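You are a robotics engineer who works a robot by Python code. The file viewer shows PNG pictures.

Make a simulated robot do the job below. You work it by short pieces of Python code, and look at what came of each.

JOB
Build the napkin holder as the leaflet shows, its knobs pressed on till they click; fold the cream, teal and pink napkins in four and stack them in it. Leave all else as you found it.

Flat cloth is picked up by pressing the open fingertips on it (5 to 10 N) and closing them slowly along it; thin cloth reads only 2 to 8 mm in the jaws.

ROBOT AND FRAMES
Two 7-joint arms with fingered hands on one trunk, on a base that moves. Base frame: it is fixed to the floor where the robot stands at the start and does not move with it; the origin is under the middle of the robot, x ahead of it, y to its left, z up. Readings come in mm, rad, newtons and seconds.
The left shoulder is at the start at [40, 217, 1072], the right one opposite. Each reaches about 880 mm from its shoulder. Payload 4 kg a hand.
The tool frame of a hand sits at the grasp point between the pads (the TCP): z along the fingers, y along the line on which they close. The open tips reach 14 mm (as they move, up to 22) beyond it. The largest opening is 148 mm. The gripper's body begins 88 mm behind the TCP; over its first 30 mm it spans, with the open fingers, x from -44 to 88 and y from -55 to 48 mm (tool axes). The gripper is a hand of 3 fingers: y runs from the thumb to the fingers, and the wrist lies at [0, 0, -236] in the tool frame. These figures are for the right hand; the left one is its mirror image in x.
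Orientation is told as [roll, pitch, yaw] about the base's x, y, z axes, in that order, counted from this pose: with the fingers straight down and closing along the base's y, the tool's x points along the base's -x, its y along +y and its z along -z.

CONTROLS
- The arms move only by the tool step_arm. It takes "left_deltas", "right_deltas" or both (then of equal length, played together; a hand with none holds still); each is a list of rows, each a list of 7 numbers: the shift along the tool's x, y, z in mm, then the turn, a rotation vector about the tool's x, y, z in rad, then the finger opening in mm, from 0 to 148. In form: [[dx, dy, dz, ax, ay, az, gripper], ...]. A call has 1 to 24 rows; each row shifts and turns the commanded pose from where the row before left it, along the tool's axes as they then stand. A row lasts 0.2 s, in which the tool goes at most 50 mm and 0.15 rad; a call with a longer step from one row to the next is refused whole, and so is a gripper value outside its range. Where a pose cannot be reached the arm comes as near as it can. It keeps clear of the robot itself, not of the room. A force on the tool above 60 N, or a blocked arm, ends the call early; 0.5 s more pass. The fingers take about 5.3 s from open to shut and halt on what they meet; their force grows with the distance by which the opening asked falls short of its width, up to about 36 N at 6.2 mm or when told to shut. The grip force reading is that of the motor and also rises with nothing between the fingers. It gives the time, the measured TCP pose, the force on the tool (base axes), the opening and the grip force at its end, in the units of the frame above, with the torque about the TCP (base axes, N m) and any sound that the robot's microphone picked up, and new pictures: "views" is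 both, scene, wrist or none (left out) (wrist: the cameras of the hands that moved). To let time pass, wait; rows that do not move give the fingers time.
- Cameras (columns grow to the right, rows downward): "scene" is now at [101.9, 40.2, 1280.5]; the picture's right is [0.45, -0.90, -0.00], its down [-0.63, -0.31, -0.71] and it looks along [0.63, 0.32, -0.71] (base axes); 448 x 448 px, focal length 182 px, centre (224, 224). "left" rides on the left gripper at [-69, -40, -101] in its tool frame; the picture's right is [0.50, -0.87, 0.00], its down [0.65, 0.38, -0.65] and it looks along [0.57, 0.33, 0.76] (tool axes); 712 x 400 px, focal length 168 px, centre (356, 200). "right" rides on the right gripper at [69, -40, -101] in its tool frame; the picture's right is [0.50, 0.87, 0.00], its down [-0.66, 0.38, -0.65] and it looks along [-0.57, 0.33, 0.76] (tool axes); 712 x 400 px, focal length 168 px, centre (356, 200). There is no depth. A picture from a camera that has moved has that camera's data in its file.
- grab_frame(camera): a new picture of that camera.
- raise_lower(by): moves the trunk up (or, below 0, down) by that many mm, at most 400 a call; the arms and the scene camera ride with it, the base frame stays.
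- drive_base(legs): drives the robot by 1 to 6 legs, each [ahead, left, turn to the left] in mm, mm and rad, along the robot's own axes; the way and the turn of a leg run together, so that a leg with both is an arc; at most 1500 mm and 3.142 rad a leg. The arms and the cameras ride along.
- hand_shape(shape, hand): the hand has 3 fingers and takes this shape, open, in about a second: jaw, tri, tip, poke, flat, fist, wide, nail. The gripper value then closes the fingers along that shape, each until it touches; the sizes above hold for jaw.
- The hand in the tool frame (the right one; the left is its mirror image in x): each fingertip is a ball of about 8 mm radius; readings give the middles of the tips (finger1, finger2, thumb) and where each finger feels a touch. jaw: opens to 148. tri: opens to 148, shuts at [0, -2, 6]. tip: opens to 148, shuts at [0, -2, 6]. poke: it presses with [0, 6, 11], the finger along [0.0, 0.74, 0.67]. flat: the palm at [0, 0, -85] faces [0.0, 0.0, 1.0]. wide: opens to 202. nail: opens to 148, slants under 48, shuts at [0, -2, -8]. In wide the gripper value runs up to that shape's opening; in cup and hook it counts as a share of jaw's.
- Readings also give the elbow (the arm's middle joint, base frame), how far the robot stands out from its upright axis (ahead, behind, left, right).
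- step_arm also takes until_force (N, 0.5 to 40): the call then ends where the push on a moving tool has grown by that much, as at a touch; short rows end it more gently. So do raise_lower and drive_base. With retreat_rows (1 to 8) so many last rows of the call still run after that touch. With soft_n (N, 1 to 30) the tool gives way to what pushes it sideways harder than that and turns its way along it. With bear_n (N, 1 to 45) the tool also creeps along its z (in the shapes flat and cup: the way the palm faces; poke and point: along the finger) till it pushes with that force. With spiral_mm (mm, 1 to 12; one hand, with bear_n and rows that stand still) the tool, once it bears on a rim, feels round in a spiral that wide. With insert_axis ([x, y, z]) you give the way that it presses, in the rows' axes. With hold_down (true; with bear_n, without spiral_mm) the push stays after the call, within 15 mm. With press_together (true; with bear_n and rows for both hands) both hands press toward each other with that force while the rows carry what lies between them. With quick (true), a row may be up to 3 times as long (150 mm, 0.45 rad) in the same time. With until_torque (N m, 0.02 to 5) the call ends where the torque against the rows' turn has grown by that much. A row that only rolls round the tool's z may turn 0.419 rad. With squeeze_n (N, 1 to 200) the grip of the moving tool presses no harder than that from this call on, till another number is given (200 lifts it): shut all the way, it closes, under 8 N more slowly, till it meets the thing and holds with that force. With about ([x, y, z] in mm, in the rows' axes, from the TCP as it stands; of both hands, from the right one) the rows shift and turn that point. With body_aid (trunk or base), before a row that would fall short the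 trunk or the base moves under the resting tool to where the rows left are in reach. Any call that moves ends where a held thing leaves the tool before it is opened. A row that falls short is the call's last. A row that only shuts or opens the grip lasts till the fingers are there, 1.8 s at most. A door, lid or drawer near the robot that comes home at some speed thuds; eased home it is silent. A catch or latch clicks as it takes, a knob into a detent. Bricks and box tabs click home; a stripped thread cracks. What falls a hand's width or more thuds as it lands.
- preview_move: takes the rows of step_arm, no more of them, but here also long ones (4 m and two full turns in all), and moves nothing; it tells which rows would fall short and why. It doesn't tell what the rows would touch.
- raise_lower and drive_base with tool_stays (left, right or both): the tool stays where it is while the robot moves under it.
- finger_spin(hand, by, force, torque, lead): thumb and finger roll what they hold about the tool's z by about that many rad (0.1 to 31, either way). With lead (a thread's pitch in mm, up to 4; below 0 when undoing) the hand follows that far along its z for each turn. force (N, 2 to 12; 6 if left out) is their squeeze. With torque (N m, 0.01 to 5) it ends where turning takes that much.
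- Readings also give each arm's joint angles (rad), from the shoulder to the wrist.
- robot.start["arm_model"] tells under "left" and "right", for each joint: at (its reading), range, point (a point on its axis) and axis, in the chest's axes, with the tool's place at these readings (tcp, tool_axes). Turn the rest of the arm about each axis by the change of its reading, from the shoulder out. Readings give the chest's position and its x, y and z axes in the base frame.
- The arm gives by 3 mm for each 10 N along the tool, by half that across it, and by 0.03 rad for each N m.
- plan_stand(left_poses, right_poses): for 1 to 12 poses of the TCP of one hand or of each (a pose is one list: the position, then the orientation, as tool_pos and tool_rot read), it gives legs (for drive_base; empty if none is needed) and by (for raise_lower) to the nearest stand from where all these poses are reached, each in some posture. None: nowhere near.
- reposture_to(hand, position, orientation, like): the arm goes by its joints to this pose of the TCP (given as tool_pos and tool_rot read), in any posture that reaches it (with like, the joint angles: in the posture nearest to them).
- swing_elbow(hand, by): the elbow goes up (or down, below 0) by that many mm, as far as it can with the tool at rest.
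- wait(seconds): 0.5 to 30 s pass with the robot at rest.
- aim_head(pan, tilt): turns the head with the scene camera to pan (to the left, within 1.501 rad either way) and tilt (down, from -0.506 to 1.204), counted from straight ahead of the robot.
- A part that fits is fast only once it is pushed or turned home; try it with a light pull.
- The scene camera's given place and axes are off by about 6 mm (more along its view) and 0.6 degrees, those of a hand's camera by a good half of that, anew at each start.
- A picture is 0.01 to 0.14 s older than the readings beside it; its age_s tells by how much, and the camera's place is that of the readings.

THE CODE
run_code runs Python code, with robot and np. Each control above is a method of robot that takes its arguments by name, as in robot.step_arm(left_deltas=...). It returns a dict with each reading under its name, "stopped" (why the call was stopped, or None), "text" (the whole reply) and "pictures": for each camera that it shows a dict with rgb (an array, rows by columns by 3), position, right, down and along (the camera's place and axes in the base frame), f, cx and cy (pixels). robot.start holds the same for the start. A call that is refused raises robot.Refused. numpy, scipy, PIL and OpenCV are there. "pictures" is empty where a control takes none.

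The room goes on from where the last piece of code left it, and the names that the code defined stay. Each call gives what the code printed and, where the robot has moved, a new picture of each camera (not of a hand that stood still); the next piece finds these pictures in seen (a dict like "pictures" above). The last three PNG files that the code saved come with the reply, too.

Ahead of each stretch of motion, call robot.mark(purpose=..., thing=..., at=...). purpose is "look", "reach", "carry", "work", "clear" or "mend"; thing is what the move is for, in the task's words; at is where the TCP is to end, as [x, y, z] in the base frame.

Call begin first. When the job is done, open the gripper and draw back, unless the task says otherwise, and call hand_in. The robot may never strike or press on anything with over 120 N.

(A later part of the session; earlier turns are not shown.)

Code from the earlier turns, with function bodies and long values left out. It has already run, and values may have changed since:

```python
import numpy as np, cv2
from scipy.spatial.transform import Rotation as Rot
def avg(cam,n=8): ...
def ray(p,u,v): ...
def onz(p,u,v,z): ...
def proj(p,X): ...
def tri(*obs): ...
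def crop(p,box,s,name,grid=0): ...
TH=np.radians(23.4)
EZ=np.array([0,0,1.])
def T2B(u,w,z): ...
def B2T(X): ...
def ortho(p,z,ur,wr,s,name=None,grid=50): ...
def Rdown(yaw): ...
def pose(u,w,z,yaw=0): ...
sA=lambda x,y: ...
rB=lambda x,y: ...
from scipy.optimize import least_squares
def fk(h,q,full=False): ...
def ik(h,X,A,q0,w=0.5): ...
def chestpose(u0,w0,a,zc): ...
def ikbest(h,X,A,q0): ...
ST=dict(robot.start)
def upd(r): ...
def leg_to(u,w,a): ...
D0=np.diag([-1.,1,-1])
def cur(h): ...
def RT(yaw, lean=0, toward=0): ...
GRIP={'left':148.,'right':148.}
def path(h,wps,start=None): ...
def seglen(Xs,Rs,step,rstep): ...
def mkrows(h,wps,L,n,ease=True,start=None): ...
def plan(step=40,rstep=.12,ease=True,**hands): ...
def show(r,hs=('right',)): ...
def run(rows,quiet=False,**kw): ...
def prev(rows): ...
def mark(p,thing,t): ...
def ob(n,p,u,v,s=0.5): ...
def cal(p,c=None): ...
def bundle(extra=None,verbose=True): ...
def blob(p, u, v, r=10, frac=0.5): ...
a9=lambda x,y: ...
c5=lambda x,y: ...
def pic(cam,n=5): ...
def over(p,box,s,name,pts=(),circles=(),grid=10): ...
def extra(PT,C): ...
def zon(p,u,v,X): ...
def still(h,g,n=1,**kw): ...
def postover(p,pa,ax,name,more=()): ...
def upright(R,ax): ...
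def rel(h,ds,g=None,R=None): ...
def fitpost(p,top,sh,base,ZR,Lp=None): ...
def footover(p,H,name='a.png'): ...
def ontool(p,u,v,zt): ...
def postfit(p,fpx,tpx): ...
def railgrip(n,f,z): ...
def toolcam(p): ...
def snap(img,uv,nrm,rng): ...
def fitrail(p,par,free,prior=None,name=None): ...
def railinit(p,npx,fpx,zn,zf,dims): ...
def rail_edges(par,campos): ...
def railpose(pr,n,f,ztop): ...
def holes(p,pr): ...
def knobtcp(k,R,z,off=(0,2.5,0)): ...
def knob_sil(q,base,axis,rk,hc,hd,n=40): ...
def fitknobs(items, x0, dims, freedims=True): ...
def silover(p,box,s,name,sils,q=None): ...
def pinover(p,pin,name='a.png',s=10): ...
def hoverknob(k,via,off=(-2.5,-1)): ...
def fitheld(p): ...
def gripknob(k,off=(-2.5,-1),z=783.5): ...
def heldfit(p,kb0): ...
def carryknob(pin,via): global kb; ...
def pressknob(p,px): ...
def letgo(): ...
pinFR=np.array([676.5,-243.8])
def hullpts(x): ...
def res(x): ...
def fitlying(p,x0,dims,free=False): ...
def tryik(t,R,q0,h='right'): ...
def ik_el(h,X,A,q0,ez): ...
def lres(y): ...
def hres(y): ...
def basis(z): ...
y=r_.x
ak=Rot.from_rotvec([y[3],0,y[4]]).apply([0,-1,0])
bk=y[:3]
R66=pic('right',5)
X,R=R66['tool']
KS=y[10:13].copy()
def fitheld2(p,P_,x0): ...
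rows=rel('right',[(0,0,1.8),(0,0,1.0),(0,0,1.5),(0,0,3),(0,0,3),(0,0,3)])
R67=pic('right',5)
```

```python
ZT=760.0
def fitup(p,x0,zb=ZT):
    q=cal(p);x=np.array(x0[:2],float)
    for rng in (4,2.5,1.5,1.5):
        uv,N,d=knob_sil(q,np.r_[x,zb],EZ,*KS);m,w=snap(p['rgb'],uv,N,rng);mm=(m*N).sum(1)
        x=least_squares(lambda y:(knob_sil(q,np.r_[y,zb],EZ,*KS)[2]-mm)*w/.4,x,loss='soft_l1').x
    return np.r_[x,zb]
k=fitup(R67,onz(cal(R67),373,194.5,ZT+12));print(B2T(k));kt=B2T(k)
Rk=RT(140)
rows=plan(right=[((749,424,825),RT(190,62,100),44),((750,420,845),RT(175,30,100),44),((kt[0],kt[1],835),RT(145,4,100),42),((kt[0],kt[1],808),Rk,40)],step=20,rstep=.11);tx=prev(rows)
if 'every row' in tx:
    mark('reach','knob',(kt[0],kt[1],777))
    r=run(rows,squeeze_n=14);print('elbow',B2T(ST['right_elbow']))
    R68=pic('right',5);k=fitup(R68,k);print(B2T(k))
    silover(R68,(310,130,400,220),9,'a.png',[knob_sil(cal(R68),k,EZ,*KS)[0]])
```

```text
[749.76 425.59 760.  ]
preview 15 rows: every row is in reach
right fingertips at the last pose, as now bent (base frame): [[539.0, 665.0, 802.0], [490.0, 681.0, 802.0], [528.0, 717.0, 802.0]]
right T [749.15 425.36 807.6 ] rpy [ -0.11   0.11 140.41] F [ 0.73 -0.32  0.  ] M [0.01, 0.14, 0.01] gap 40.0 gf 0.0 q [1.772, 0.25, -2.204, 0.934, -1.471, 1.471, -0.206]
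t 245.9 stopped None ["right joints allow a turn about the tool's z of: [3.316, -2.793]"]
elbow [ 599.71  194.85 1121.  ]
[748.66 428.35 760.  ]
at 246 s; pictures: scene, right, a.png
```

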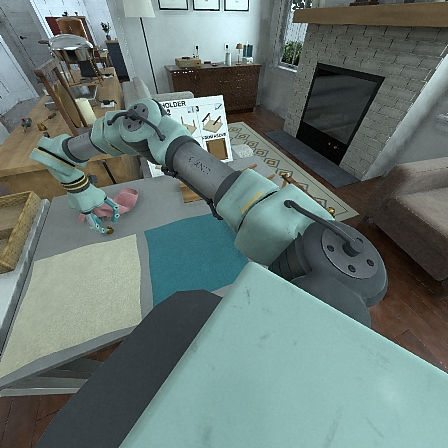

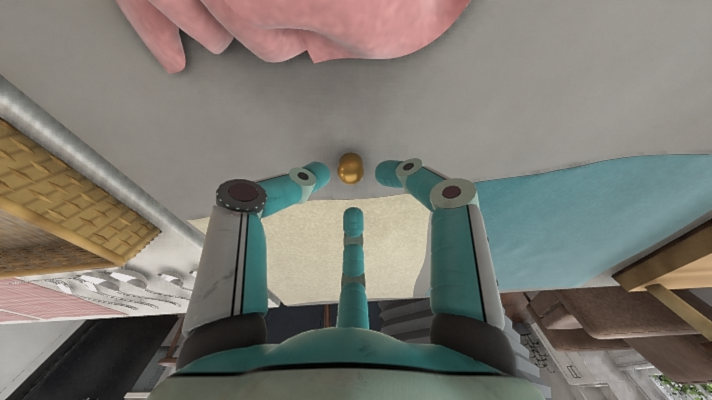

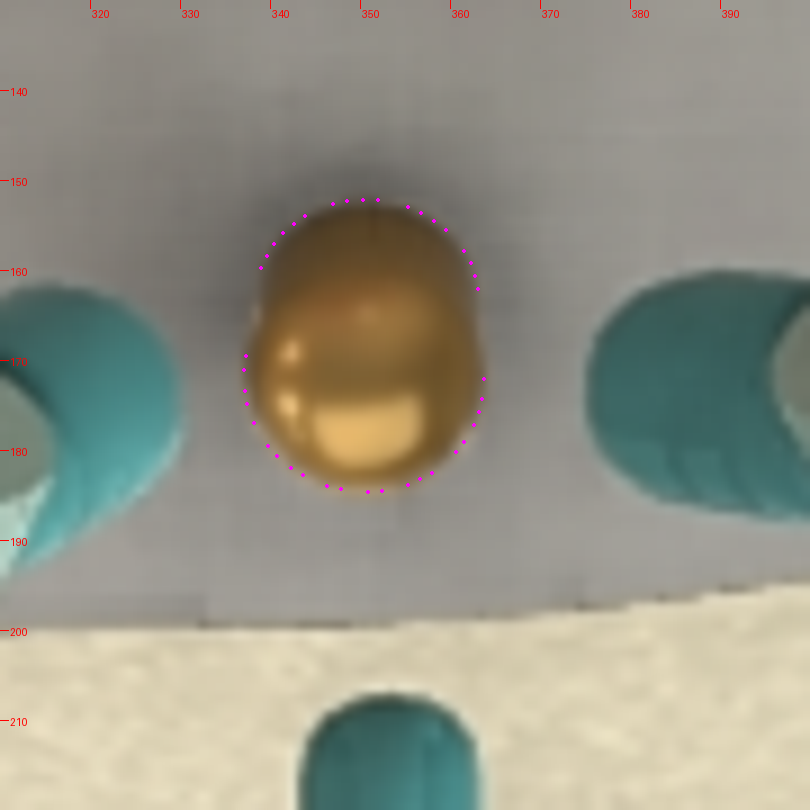

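```python
tg=knobtcp(T2B(748.3,428.4,0),Rk,775.8,off=(0,0,0))
r=run(plan(right=[((tg[0],tg[1],798),Rk,38)],step=8),quiet=True)
d=tg-B2T(cur('right')[0])
r=run(rel('right',[(d[0],d[1],d[2]+18)]+[(0,0,-4.5)]*4),until_force=4)
if not r['stopped']:
    r=still('right',0,1,squeeze_n=14);print(ST['right_fingertips'])
    R45=pic('right');c_=fitheld(R45);print(c_);X,R=R45['tool'];kb=np.array([c_[0],c_[1],14.])
    silover(R45,(315,150,395,230),11,'a.png',[knob_sil(cal(R45),X+R@kb,-R[:,2],*KS)[0]])
```

```text
right T [748.54 428.24 775.7 ] rpy [  0.     0.11 139.89] F [ 0.46 -0.2  -0.1 ] M [0.01, 0.09, 0.01] gap 39.0 gf 0.0 q [1.71, 0.236, -2.201, 0.904, -1.48, 1.428, -0.183]
t 248.2 stopped None ["right joints allow a turn about the tool's z of: [3.142, -2.793]"]
right T [748.59 428.11 775.5 ] rpy [  0.     0.11 139.89] F [ 0.55 -0.24  0.1 ] M [0.02, 0.09, 0.0] gap 19.8 gf 10.3 q [1.71, 0.236, -2.201, 0.904, -1.48, 1.428, -0.183]
t 249.7 stopped None ['left_mean force: [0.74, -0.26, 1.55]', 'right_mean force: [0.54, 0.04, 0.12]', 'right_touch: [[9.8, 4.9, 5.0], [-10.8, 6.0, 5.2], [0.1, -12.2, 4.4]]', "right joints allow a turn about the tool's z of: [3.142, -2.793]"]
[[14.1, 8.5, 6.1], [-15.1, 9.5, 5.1], [-0.1, -16.7, 4.6]]
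[-0.8   0.29 17.01]
at 250 s; pictures: scene, right, a.png
```

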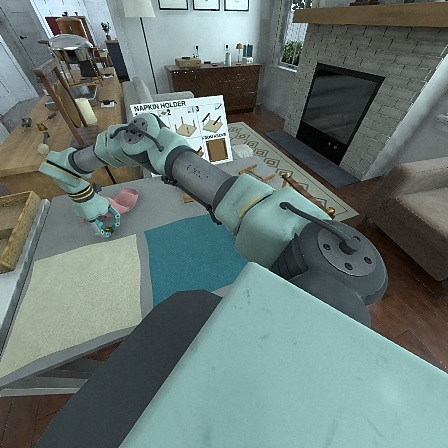

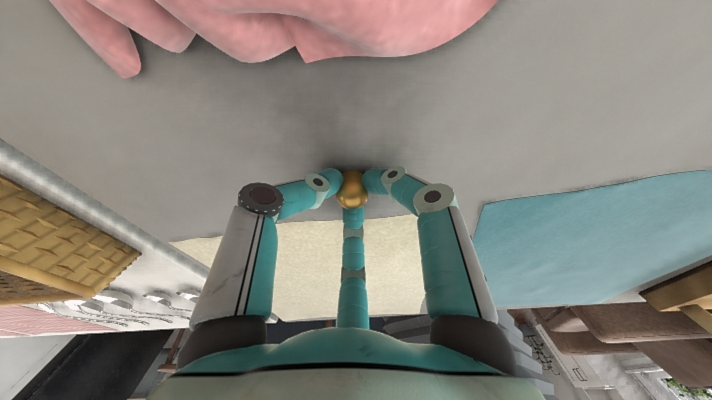

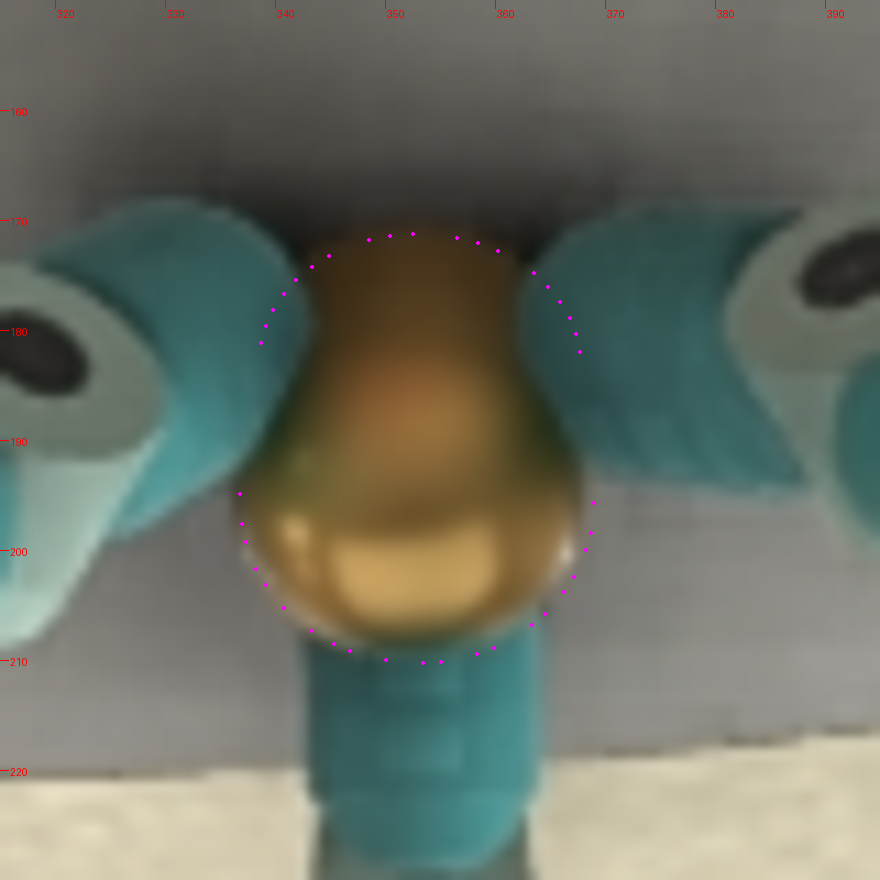

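```python
KD=np.r_[767.5,KS]
R69=carryknob(pinFR,[((745,370,880),Rk),((735,100,932),Rk),((695,-200,928),Rk)]);print(ST['right_fingertips'])
```

```text
right T [ 676.58 -243.64  915.7 ] rpy [ -0.11  -0.4  139.89] F [ 0.76 -0.76 -1.2 ] M [0.08, 0.16, 0.0] gap 19.8 gf 14.1 q [1.881, 1.794, -1.487, 1.47, -2.697, 2.545, -1.67]
t 255.4 stopped None ['right_touch: [[10.3, 3.8, 4.9], [-11.2, 3.8, 5.1], [0.3, -11.5, 4.3]]', "right joints allow a turn about the tool's z of: [4.712, -1.571]"]
[-0.17 -0.12 16.58] [-1.8  -0.26 16.42]
[[14.5, 7.6, 5.0], [-14.5, 8.2, 4.4], [-0.1, -16.7, 4.6]]
at 255 s; pictures: scene, right, a.png
```

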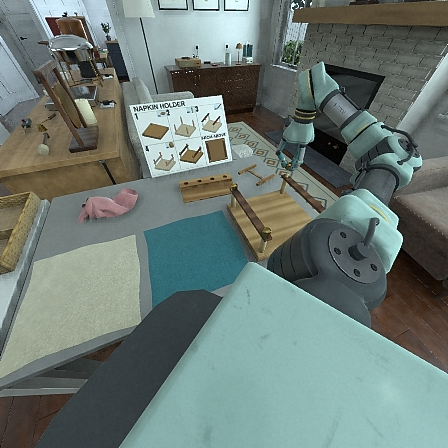

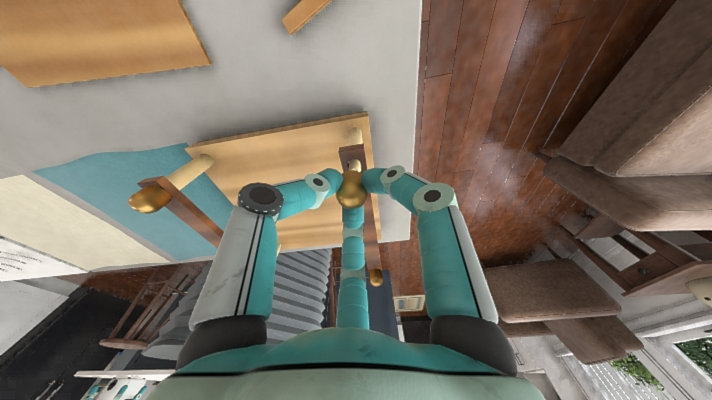

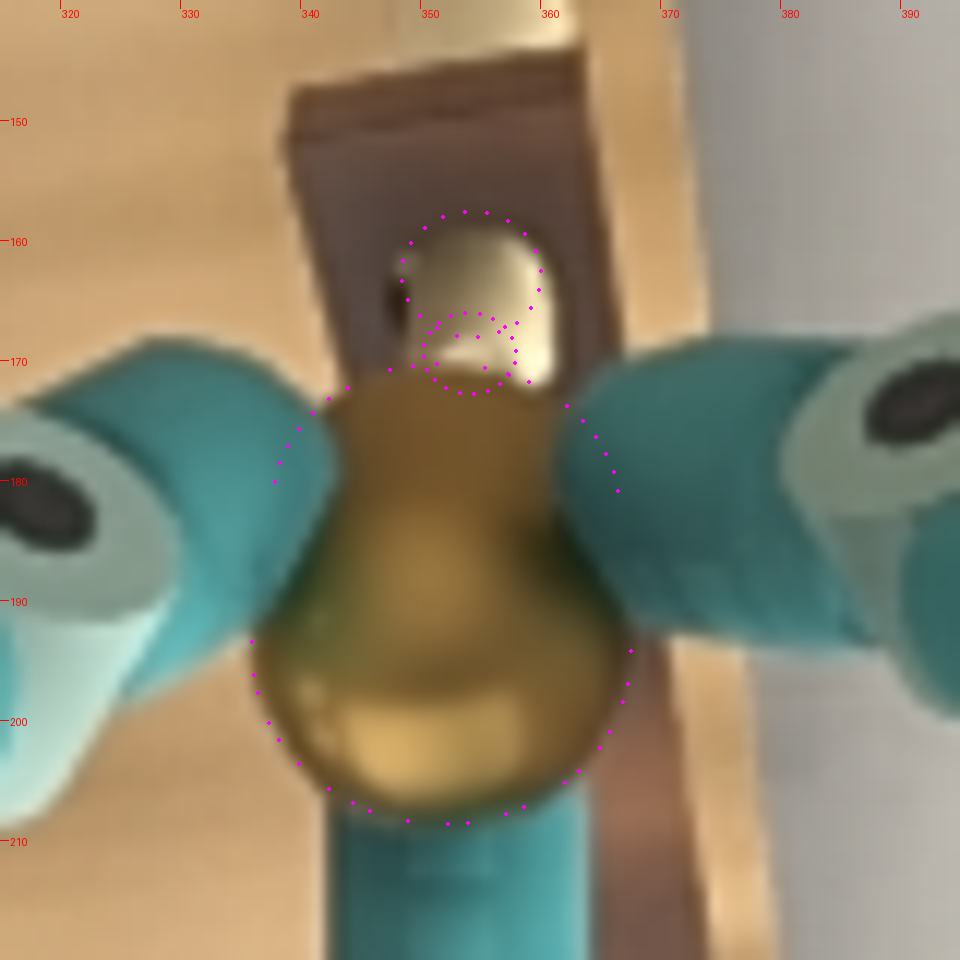

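```python
kb=np.array([-1.0,-0.6,15.])
pin=B2T(onz(cal(R69),355.2,171.0,880.5));print('pin',pin)
tg=B2T(T2B(pin[0],pin[1],883.5)-Rk@kb)
mark('work','knob',(tg[0],tg[1],883))
r=run(plan(right=[((tg[0],tg[1],904),Rk),(tuple(tg),Rk)],step=8),quiet=True)
X,R=cur('right');d=pin-B2T(X+R@kb)
r=run(rel('right',[(d[0],d[1],-1.5)]+[(0,0,-2.5)]*9),until_force=6)
X,R=cur('right');z=B2T(X+R@kb);print('knob base',z)
if z[2]<873 and 'heard' not in r['text']:
    r=run(rel('right',[(0,0,0)]+[(0,0,-1.5)]*12),until_force=32,squeeze_n=30)
    X,R=cur('right');print('knob base',B2T(X+R@kb))
R70=pic('right');pinover(R70,pin,s=11)
```

```text
pin [ 674.79 -244.47  880.5 ]
right T [ 675.49 -244.91  884.2 ] rpy [  0.29   0.11 139.89] F [0.04 0.09 1.  ] M [-0.02, 0.05, 0.0] gap 19.8 gf 13.4 q [1.751, 1.826, -1.501, 1.503, -2.468, 2.281, -1.468]
t 258.7 stopped stopped in row 9 (right hand): the force on the tool changed by as much as was asked; the commanded pose now lies on the row's line, as far along as the tool got ['right_touch: [[10.4, 3.8, 4.8], [-10.8, 4.0, 4.6], [0.1, -11.6, 4.2]]', "right joints allow a turn about the tool's z of: [4.712, -1.571]", "stopped in row 9 (right hand): the force on the tool changed by as much as was asked; the commanded pose now lies on the row's line, as far along as the tool got"]
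knob base [ 675.09 -243.89  869.2 ]
right T [ 675.58 -242.44  880.8 ] rpy [ -0.11   0.92 139.89] F [-0.06 -2.91 31.6 ] M [-0.03, -0.01, 0.01] gap 22.1 gf 30.0 q [1.765, 1.829, -1.532, 1.508, -2.44, 2.231, -1.435]
t 261.4 stopped None ['right_touch: [[9.8, 5.8, 5.8], [-9.9, 6.0, 3.6], [-0.2, -11.4, 3.9]]', "right joints allow a turn about the tool's z of: [4.712, -1.745]"]
knob base [ 675.4  -241.47  865.79]
at 261 s; pictures: scene, right, left, a.png
```

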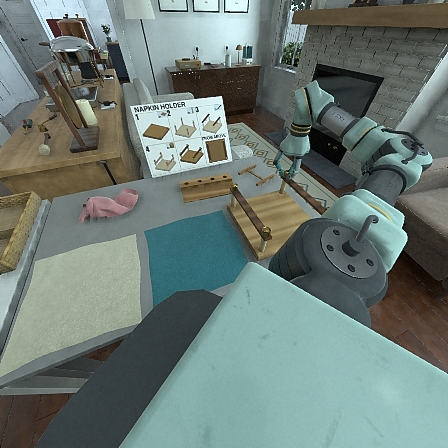

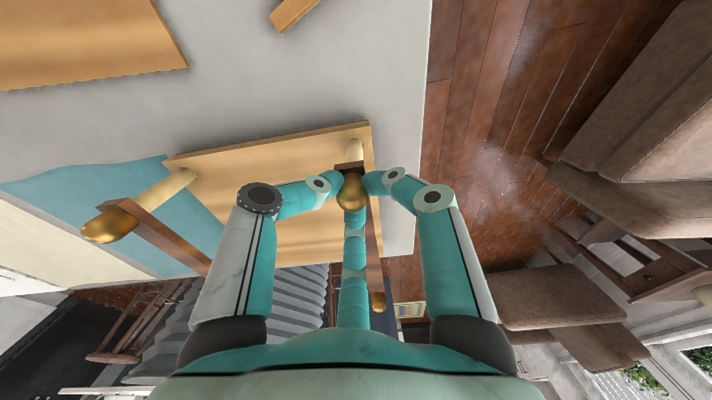

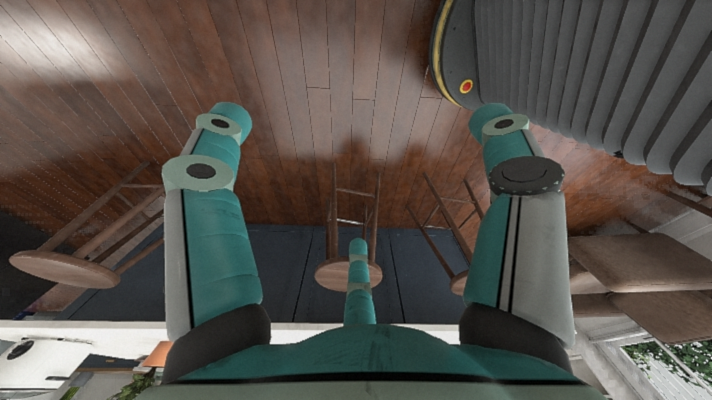

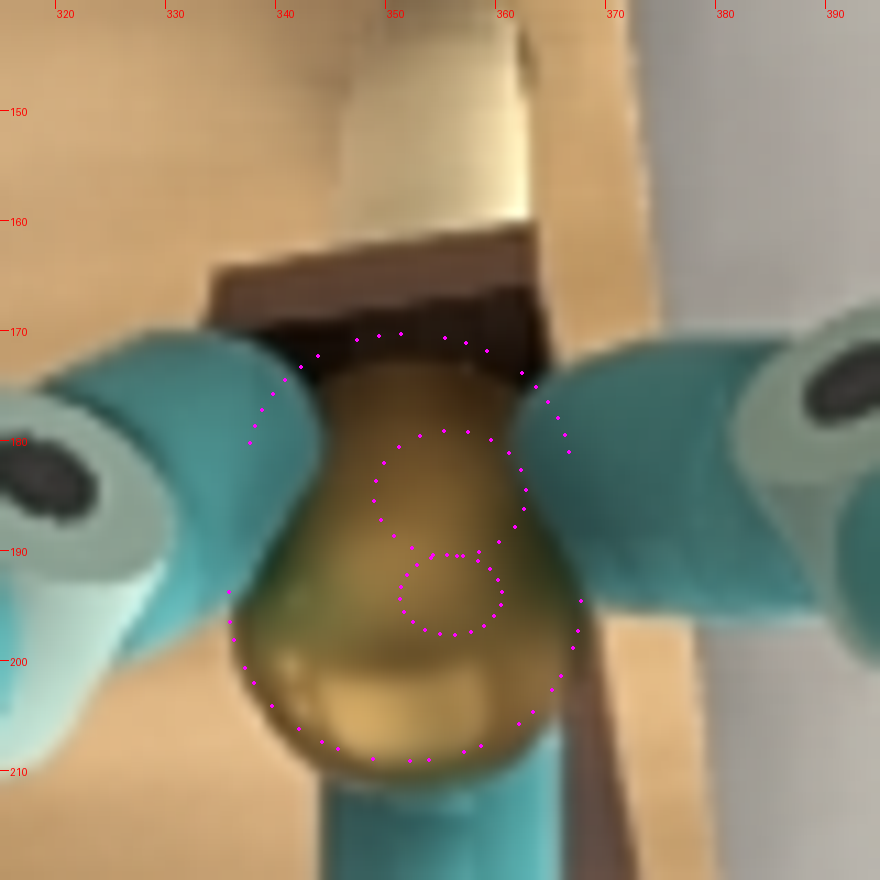

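```python
r=run(rel('right',[(0,-0.3,-1.2)]*7),until_force=12,squeeze_n=200)
print(ST['right_fingertips'])
R71=pic('right');pinover(R71,pin,s=11)
```

```text
right T [ 677.65 -244.21  881.  ] rpy [ -0.57   1.03 140.01] F [-2.54 -0.32  7.9 ] M [0.07, 0.16, 0.02] gap 22.4 gf 36.2 q [1.749, 1.834, -1.511, 1.513, -2.433, 2.227, -1.433]
t 263.1 stopped stopped in row 6 (right hand): the force on the tool changed by as much as was asked; the commanded pose now lies on the row's line, as far along as the tool got ['right_touch: [[9.2, 6.2, 4.7], [-10.5, 5.9, 5.5], [0.1, -11.8, 3.8]]', "right joints allow a turn about the tool's z of: [4.712, -1.745]", 'heard: snap', "stopped in row 6 (right hand): the force on the tool changed by as much as was asked; the commanded pose now lies on the row's line, as far along as the tool got"]
[[12.4, 9.3, 4.4], [-13.0, 9.1, 4.3], [0.2, -15.9, 3.9]]
at 263 s; pictures: scene, left, a.png
```

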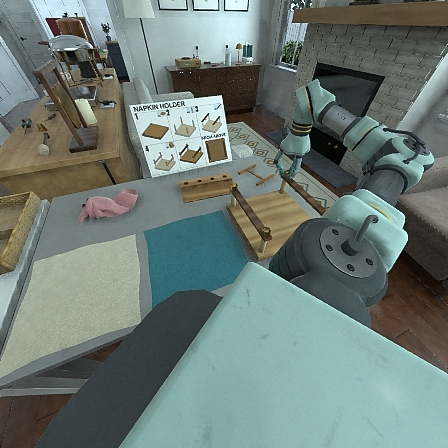

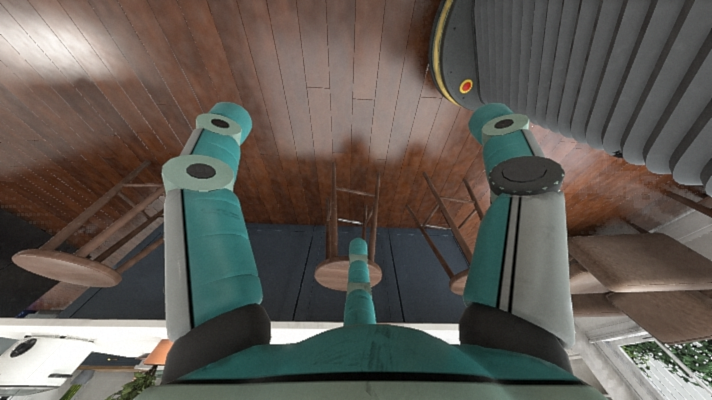

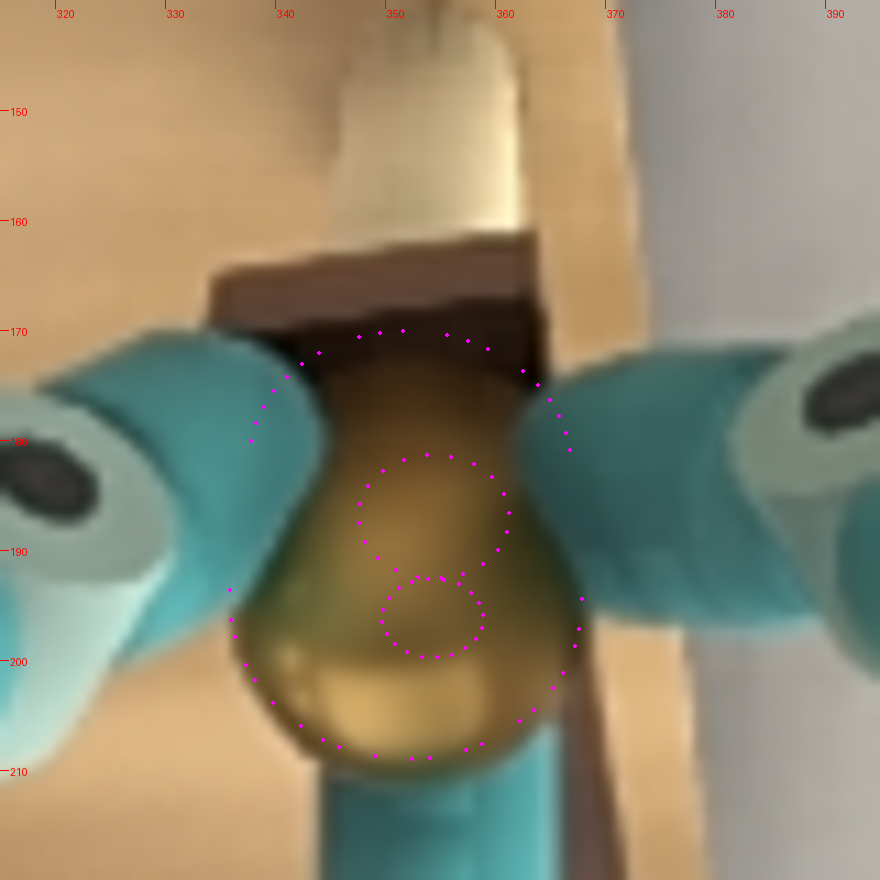

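```python
print(cur('right'))
print(ST.keys())
print(GRIP)
```

```text
(array([718.9,  45. , 881. ]), array([[ 0.96, -0.29,  0.02],
       [-0.29, -0.96,  0.  ],
       [ 0.02, -0.01, -1.  ]]))
dict_keys(['stopped', 'text', 'clock', 'left_tool_pos', 'left_tool_rot', 'left_contact_force', 'left_moment', 'left_finger_gap', 'left_finger_force', 'left_shape', 'left_fingertips', 'left_joint angles', 'left_elbow', 'right_tool_pos', 'right_tool_rot', 'right_contact_force', 'right_moment', 'right_finger_gap', 'right_finger_force', 'right_shape', 'right_fingertips', 'right_joint angles', 'right_elbow', 'trunk travel left (down, up)', 'robot x, y, heading', 'stands out', 'chest position', 'chest axes', 'head pan, tilt', 'pictures', 'arm_model', "right joints allow a turn about the tool's z of", 'left_mean force', 'right_mean force', 'right_touch', 'stopped in row 5 (right hand)', 'the right tool went since the first touch', 'stopped in row 4 (right hand)', 'stopped in row 8 (right hand)', 'stopped in row 9 (right hand)', 'stopped in row 6 (right hand)', 'stopped in row 11 (right hand)', 'heard', 'stopped in row 12 (right hand)', 'stopped in row 3 (right hand)'])
{'left': 148.0, 'right': 0.0}
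at 263 s; pictures: none, as the robot has not moved
```

```python
t=letgo(); print(t)
r=run(plan(right=[((t[0],t[1],925),None,34),((t[0]-10,t[1]+30,985),None,60)]))
print(r['text'])
```

```text
[ 677.91 -244.11  881.8 ]
right T [ 668.54 -214.88  980.9 ] rpy [ -0.4    1.09 140.01] F [ 0.47 -0.42 -0.6 ] M [0.05, 0.09, -0.01] gap 58.9 gf 0.1 q [1.216, 1.808, -0.827, 1.539, -2.534, 2.55, -1.56]
t 266.3 stopped None ["right joints allow a turn about the tool's z of: [4.712, -1.745]"]
clock: 266.3
left_tool_pos: [-361.3, 726.6, 1005.3]
left_tool_rot: [0.0, 0.0, 0.974]
left_contact_force: [0.5, -0.6, 1.3]
left_moment: [0.11, 0.1, -0.02]
left_finger_gap: 147.8
left_finger_force: 0.0
left_shape: jaw
left_fingertips: [[-71.6, 41.5, 5.7], [70.8, 40.9, 6.1], [-0.7, -81.9, 5.9]]
left_joint angles: [1.847, 0.375, 1.124, 1.906, -1.119, -2.26, 0.007]
left_elbow: [-96.0, 754.0, 1169.0]
right_tool_pos: [698.9, 68.3, 980.9]
right_tool_rot: [-0.007, 0.019, 2.852]
right_contact_force: [0.6, -0.2, -0.6]
right_moment: [0.05, 0.09, -0.01]
right_finger_gap: 58.9
right_finger_force: 0.1
right_shape: jaw
right_fingertips: [[33.6, 19.0, 6.0], [-32.7, 18.6, 5.7], [-0.5, -37.5, 5.9]]
right_joint angles: [1.216, 1.808, -0.827, 1.539, -2.534, 2.55, -1.56]
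right_elbow: [485.0, -86.0, 1108.0]
right joints allow a turn about the tool's z of: [4.712, -1.745]
trunk travel left (down, up): [-236.0, 269.0]
robot x, y, heading: [17.3, 246.7, 0.971]
stands out: [430.0, 280.0, 630.0, 740.0]
chest position: [17.7, 251.4, 1066.0]
chest axes: [[0.5632, 0.8263, -0.0025], [-0.8263, 0.5632, 0.0007], [0.002, 0.0017, 1.0]]
head pan, tilt: [-0.949, 0.848]
at 266 s; pictures: scene, right
```

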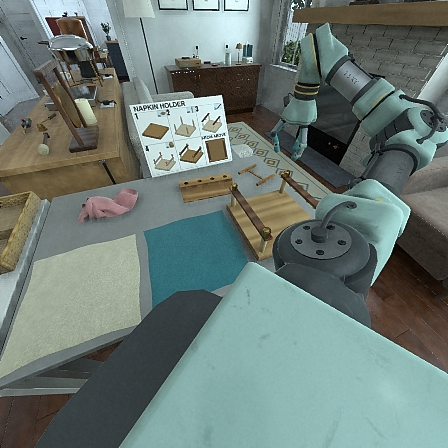

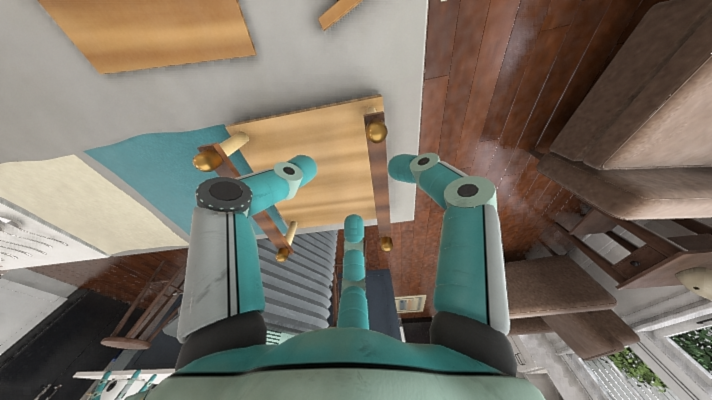

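```python
robot.mark(purpose='look',thing='cream napkin',at=[float(x) for x in cur('right')[0]])
r=upd(robot.aim_head(pan=0.0,tilt=0.85))
S30=pic('scene',5)
crop(S30,(0,0,448,448),2,'a.png',0)
ortho(cal(S30),761,(300,1100),(-50,1200),0.8,'b.png',100)
print(B2T(cur('left')[0]),B2T(np.array(ST['left_elbow'])))
```

```text
[ -42.97  810.2  1005.4 ] [ 211.35  730.11 1169.  ]
at 268 s; pictures: scene, a.png, b.png
```

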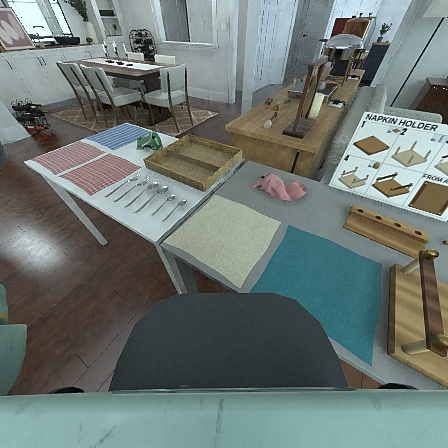

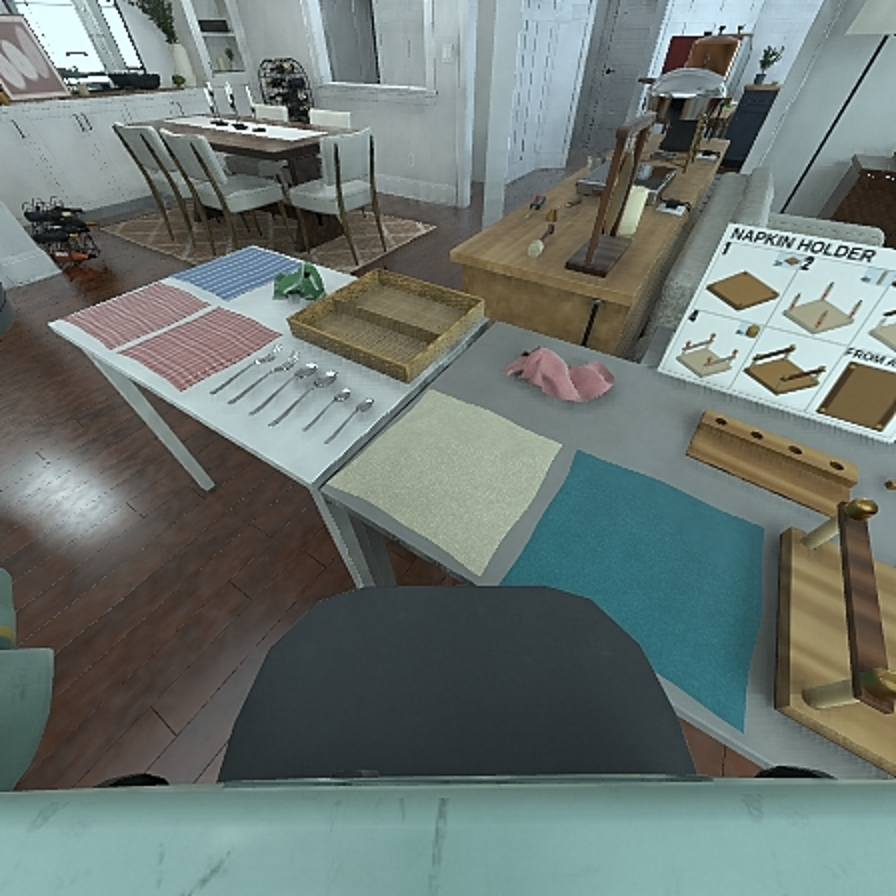

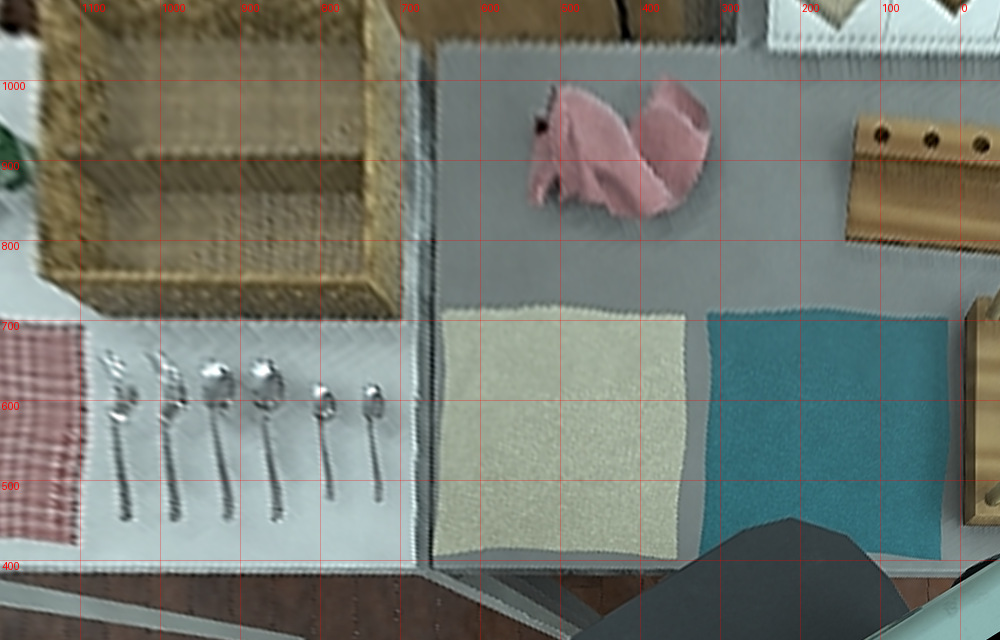

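```python
mark('reach','cream napkin',(445,500,800))
leg=leg_to(105,460,0);print(leg)
r=upd(robot.drive_base(legs=[leg]))
show(r,('left','right'))
x,y,h=ST['robot x, y, heading'];print(B2T(np.array([x,y,0])),np.degrees(h-TH))
S31=pic('scene',7)
ortho(cal(S31),761,(350,800),(250,720),2,'b.png',50)
```

```text
[59.02193928487297, 236.5749854023687, -0.5625929550333268]
left T [ 286.22 1043.88 1004.8 ] rpy [-0.11 -0.    0.21] F [-0.48 -1.1   1.3 ] M [0.2, -0.01, -0.01] gap 147.8 gf 0.0 q [1.847, 0.375, 1.124, 1.906, -1.119, -2.26, 0.007]
right T [ 340.71 -203.23  980.9 ] rpy [ -0.52   0.69 107.81] F [ 0.72 -0.09 -0.2 ] M [-0.03, 0.11, 0.0] gap 58.9 gf 0.0 q [1.215, 1.806, -0.827, 1.532, -2.531, 2.552, -1.566]
t 270.4 stopped None []
[104.91 461.49   0.  ] 0.14856537987683535
at 270 s; pictures: scene, right, left, b.png
```

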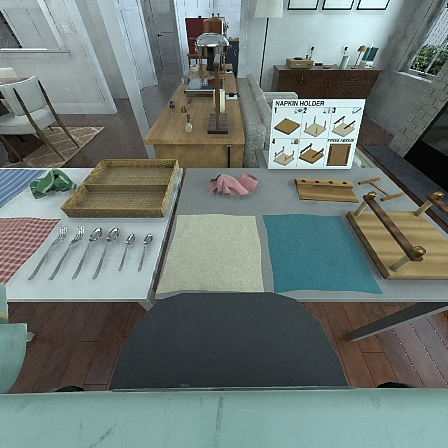

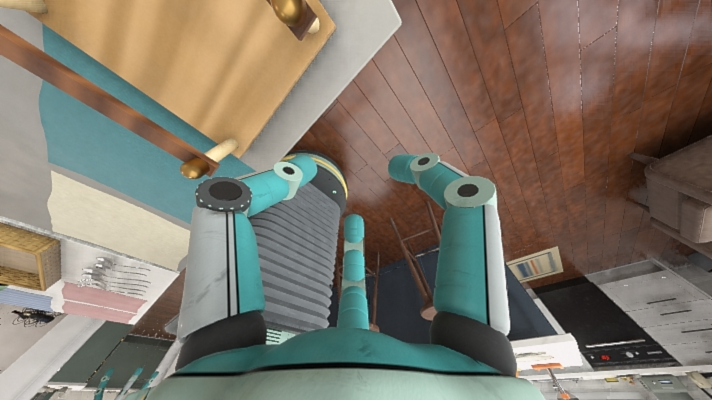

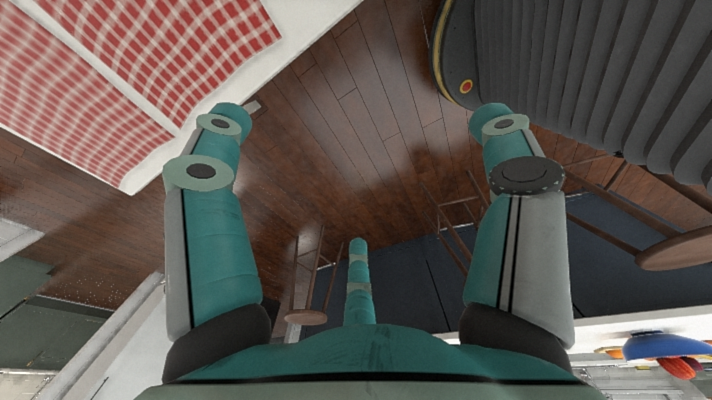

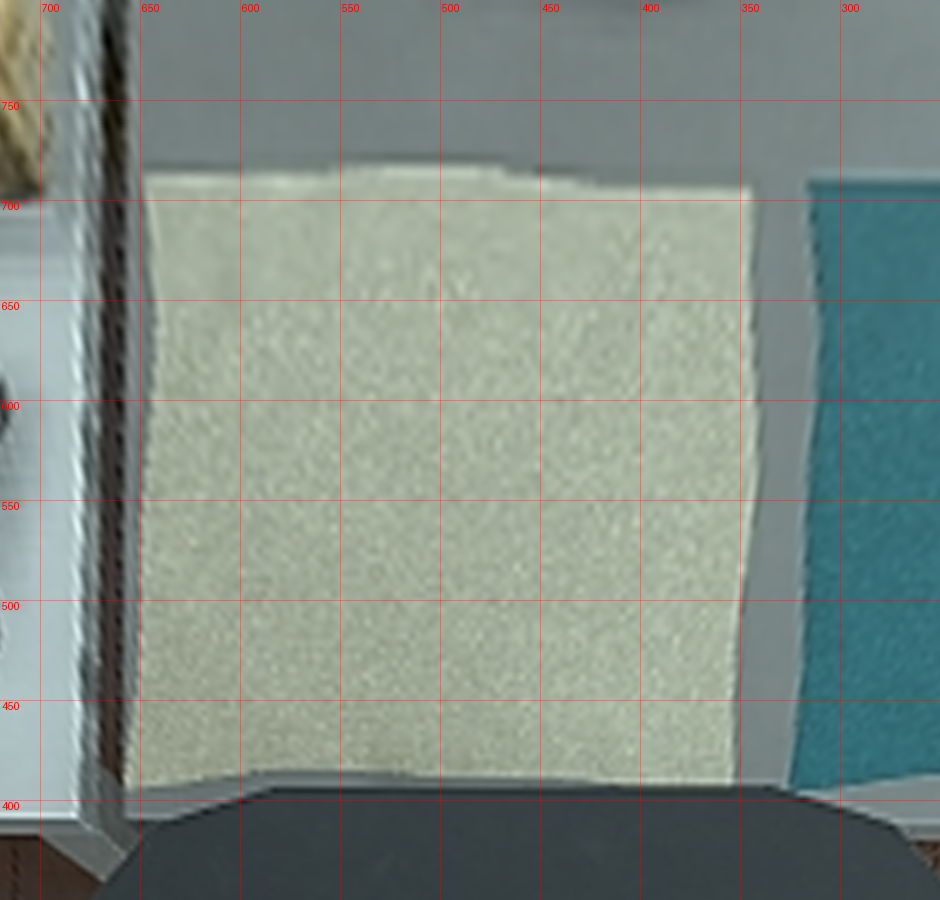

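```python
NEAR=(444,511);FAR=(686,502)
rows=plan(right=[((420,130,965),RT(55),44),((444,470,860),RT(3),40),((NEAR[0],NEAR[1],795),RT(0),40)],
          left=[((500,800,970),RT(0),100),((675,530,860),RT(0),48),((FAR[0],FAR[1],795),RT(0),40)],step=40)
prev(rows)
# also check the later poses
rows2=plan(right=[((420,130,965),RT(55),44),((NEAR[0],NEAR[1],776),RT(0),40),((NEAR[0]+10,545,960),RT(0),40),((NEAR[0]+10,350,790),RT(0,20,90),40)],
          left=[((500,800,970),RT(0),100),((FAR[0],FAR[1],776),RT(0),40),((FAR[0]-10,545,960),RT(0),40),((FAR[0]-10,350,790),RT(0,20,90),40)],step=45)
prev(rows2)
```

```text
preview 21 rows: left hand would fall short: row 10, 11, 12, 13, 14, 15, 16, 17, 18, 19, 20, 21 (row 10: joint 2, 6 at its end (1 is at the shoulder); short by 23.0 mm and 0.0 rad; another posture of the arm reaches the last pose; with body_aid the robot looks for a place from which the rows are in reach)
right hand would fall short: row 18, 19, 20, 21 (row 18: the arm would meet the other arm; short by 5.0 mm and 0.017 rad; another posture of the arm reaches the last pose; with body_aid the robot looks for a place from which the rows are in reach)
left fingertips at the last pose, as now bent (base frame): [[478.0, 799.0, 790.0], [348.0, 742.0, 790.0], [462.0, 658.0, 790.0]]
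right fingertips at the last pose, as now bent (base frame): [[168.0, 649.0, 788.0], [228.0, 675.0, 788.0], [221.0, 610.0, 788.0]]
preview 41 rows: left hand would fall short: row 7, 8, 9, 10, 11, 12, 13, 14, 15, 16, 17, 18, 19, 20, 21 (row 7: joint 2, 6 at its end (1 is at the shoulder); short by 36.0 mm and 0.0 rad; no clear posture reaches the last pose from here; it does with the base 100.0 mm ahead and 0.0 to the left; it does with the tool turned by [0.192, -0.454, -0.175] rad about the base axes; with body_aid the robot looks for a place from which the rows are in reach)
right hand would fall short: row 12, 13, 14, 15, 16, 17, 18 (row 12: the arm would meet the other arm; short by 9.0 mm and 0.035 rad; another posture of the arm reaches the last pose; with body_aid the robot looks for a place from which the rows are in reach)
left fingertips at the last pose, as now bent (base frame): [[529.0, 655.0, 799.0], [399.0, 599.0, 799.0], [510.0, 521.0, 757.0]]
right fingertips at the last pose, as now bent (base frame): [[240.0, 506.0, 790.0], [301.0, 532.0, 790.0], [292.0, 470.0, 770.0]]
at 270 s; pictures: scene
```

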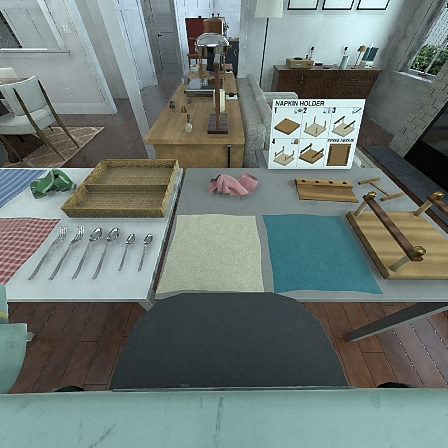

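```python
ql=np.array(ST['left_joint angles']);c=np.array(ST['chest position']);Rc=np.array(ST['chest axes']).T
seeds={'A':np.array([1.5,0.9,-1.0,1.8,-2.3,2.3,0.0]),'B':np.array([1.5,0.9,-1.0,1.8,-0.8,-2.3,0.0]),'B2':np.array([1.5,0.9,-1.0,1.8,1.2,-2.3,2.0]),'B3':np.array([1.5,0.9,-1.0,1.8,2.2,-2.3,-1.5])}
for k,s in seeds.items():
    for yaw in (0,90,180):
        print(k,yaw,end=' ');q=tryik((590,610,930),RT(yaw),s,'left')
        P=[fk('left',ql+(q-ql)*a,True) for a in np.linspace(0,1,21)]
        print('     min elbow z',min(B2T(Rc@p[2][3]+c)[2] for p in P).round(),'min tcp z',min(B2T(Rc@p[0]+c)[2] for p in P).round())
```

```text
A 0 [590 610 930] 0 [ 1.68  0.58 -1.41  1.75 -2.21  2.2  -1.15] elbow [ 463.  852. 1108.] wrist [ 590.  610. 1166.]
     min elbow z 1108.0 min tcp z 930.0
A 90 [590 610 930] 0 [ 1.56  0.55 -1.23  1.75 -2.46  2.45  0.26] elbow [ 469.  844. 1074.] wrist [ 590.  610. 1166.]
     min elbow z 1074.0 min tcp z 930.0
A 180 [590 610 930] 0 [ 1.45  0.51 -1.05  1.75 -2.81  2.77  1.57] elbow [ 474.  832. 1042.] wrist [ 590.  610. 1166.]
     min elbow z 1042.0 min tcp z 930.0
B 0 [590 610 930] 157 [ 0.67 -0.35 -0.02  2.03  0.61 -2.81  2.49] elbow [380. 552. 817.] wrist [ 529.  579. 1052.]
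     min elbow z 817.0 min tcp z 859.0
B 90 [590 610 930] 119 [ 1.85  0.16 -1.93  0.78 -2.81 -2.81 -1.28] elbow [ 496.  710. 1160.] wrist [ 746.  586. 1169.]
     min elbow z 1160.0 min tcp z 966.0
B 180 [590 610 930] 119 [ 1.85  0.17 -1.93  0.78 -2.81 -2.81  0.29] elbow [ 496.  710. 1160.] wrist [ 746.  586. 1169.]
     min elbow z 1160.0 min tcp z 966.0
B2 0 [590 610 930] 0 [ 2.22  0.45 -2.24  1.75  2.52 -1.39  2.95] elbow [ 424.  815. 1258.] wrist [ 590.  610. 1166.]
     min elbow z 1170.0 min tcp z 930.0
B2 90 [590 610 930] 72 [ 2.26 -0.35  2.52  1.51 -1.77 -1.6   2.94] elbow [ 427.  568. 1271.] wrist [ 646.  705. 1162.]
     min elbow z 1170.0 min tcp z 933.0
B2 180 [590 610 930] 0 [ 1.5   0.53 -1.14  1.75  2.64 -2.59  0.7 ] elbow [ 472.  839. 1057.] wrist [ 590.  610. 1166.]
     min elbow z 1057.0 min tcp z 930.0
B3 0 [590 610 930] 0 [ 1.47  0.51 -1.09  1.75  2.7  -2.69 -2.36] elbow [ 473.  835. 1048.] wrist [ 590.  610. 1166.]
     min elbow z 1048.0 min tcp z 930.0
B3 90 [590 610 930] 0 [ 1.64  0.57 -1.36  1.75  2.5  -2.27 -1.12] elbow [ 465.  850. 1098.] wrist [ 590.  610. 1166.]
     min elbow z 1098.0 min tcp z 930.0
B3 180 [590 610 930] 0 [ 1.83  0.58 -1.64  1.75  2.44 -1.96  0.24] elbow [ 454.  853. 1149.] wrist [ 590.  610. 1166.]
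     min elbow z 1149.0 min tcp z 930.0
at 270 s; pictures: none, as the robot has not moved
```

```python
def rpy(R): return [float(x) for x in Rot.from_matrix(R@D0).as_euler('xyz')]
q=tryik((600,600,930),RT(45),seeds['A'],'left')
mark('reach','cream napkin',(600,600,930))
r=upd(robot.reposture_to(hand='left',position=[float(x) for x in T2B(600,600,930)],orientation=rpy(RT(45)),like=[float(x) for x in q]))
show(r,('left',))
# how close may the two hands come (second fold)?
for sp,ln in [(130,0),(120,5),(110,5),(110,10),(100,10)]:
    rows=plan(right=[((420,130,965),RT(90),30),((558,460-sp/2-30,860),RT(90,ln,90),30),((558,460-sp/2,780),RT(90,ln,90),30)],
          left=[((590,590,920),RT(60),30),((558,460+sp/2+30,860),RT(90,ln,-90),30),((558,460+sp/2,780),RT(90,ln,-90),30)],step=45)
    print(sp,ln,end=' ');t=robot.preview_move(**rows)['text'];print(t.split('left fingertips')[0])
```

```text
[600 600 930] 0 [ 1.63  0.53 -1.34  1.7  -2.32  2.3  -0.44] elbow [ 472.  838. 1094.] wrist [ 600.  600. 1166.]
Traceback (most recent call last):
  File "code121", line 4, in <module>
    r=upd(robot.reposture_to(hand='left',position=[float(x) for x in T2B(600,600,930)],orientation=rpy(RT(45)),like=[float(x) for x in q]))
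          ~~~~~~~~~~~~~~~~~~^^^^^^^^^^^^^^^^^^^^^^^^^^^^^^^^^^^^^^^^^^^^^^^^^^^^^^^^^^^^^^^^^^^^^^^^^^^^^^^^^^^^^^^^^^^^^^^^^^^^^^^^^^^^^^
Refused: it found no way there; nothing moved
at 270 s; pictures: scene
```

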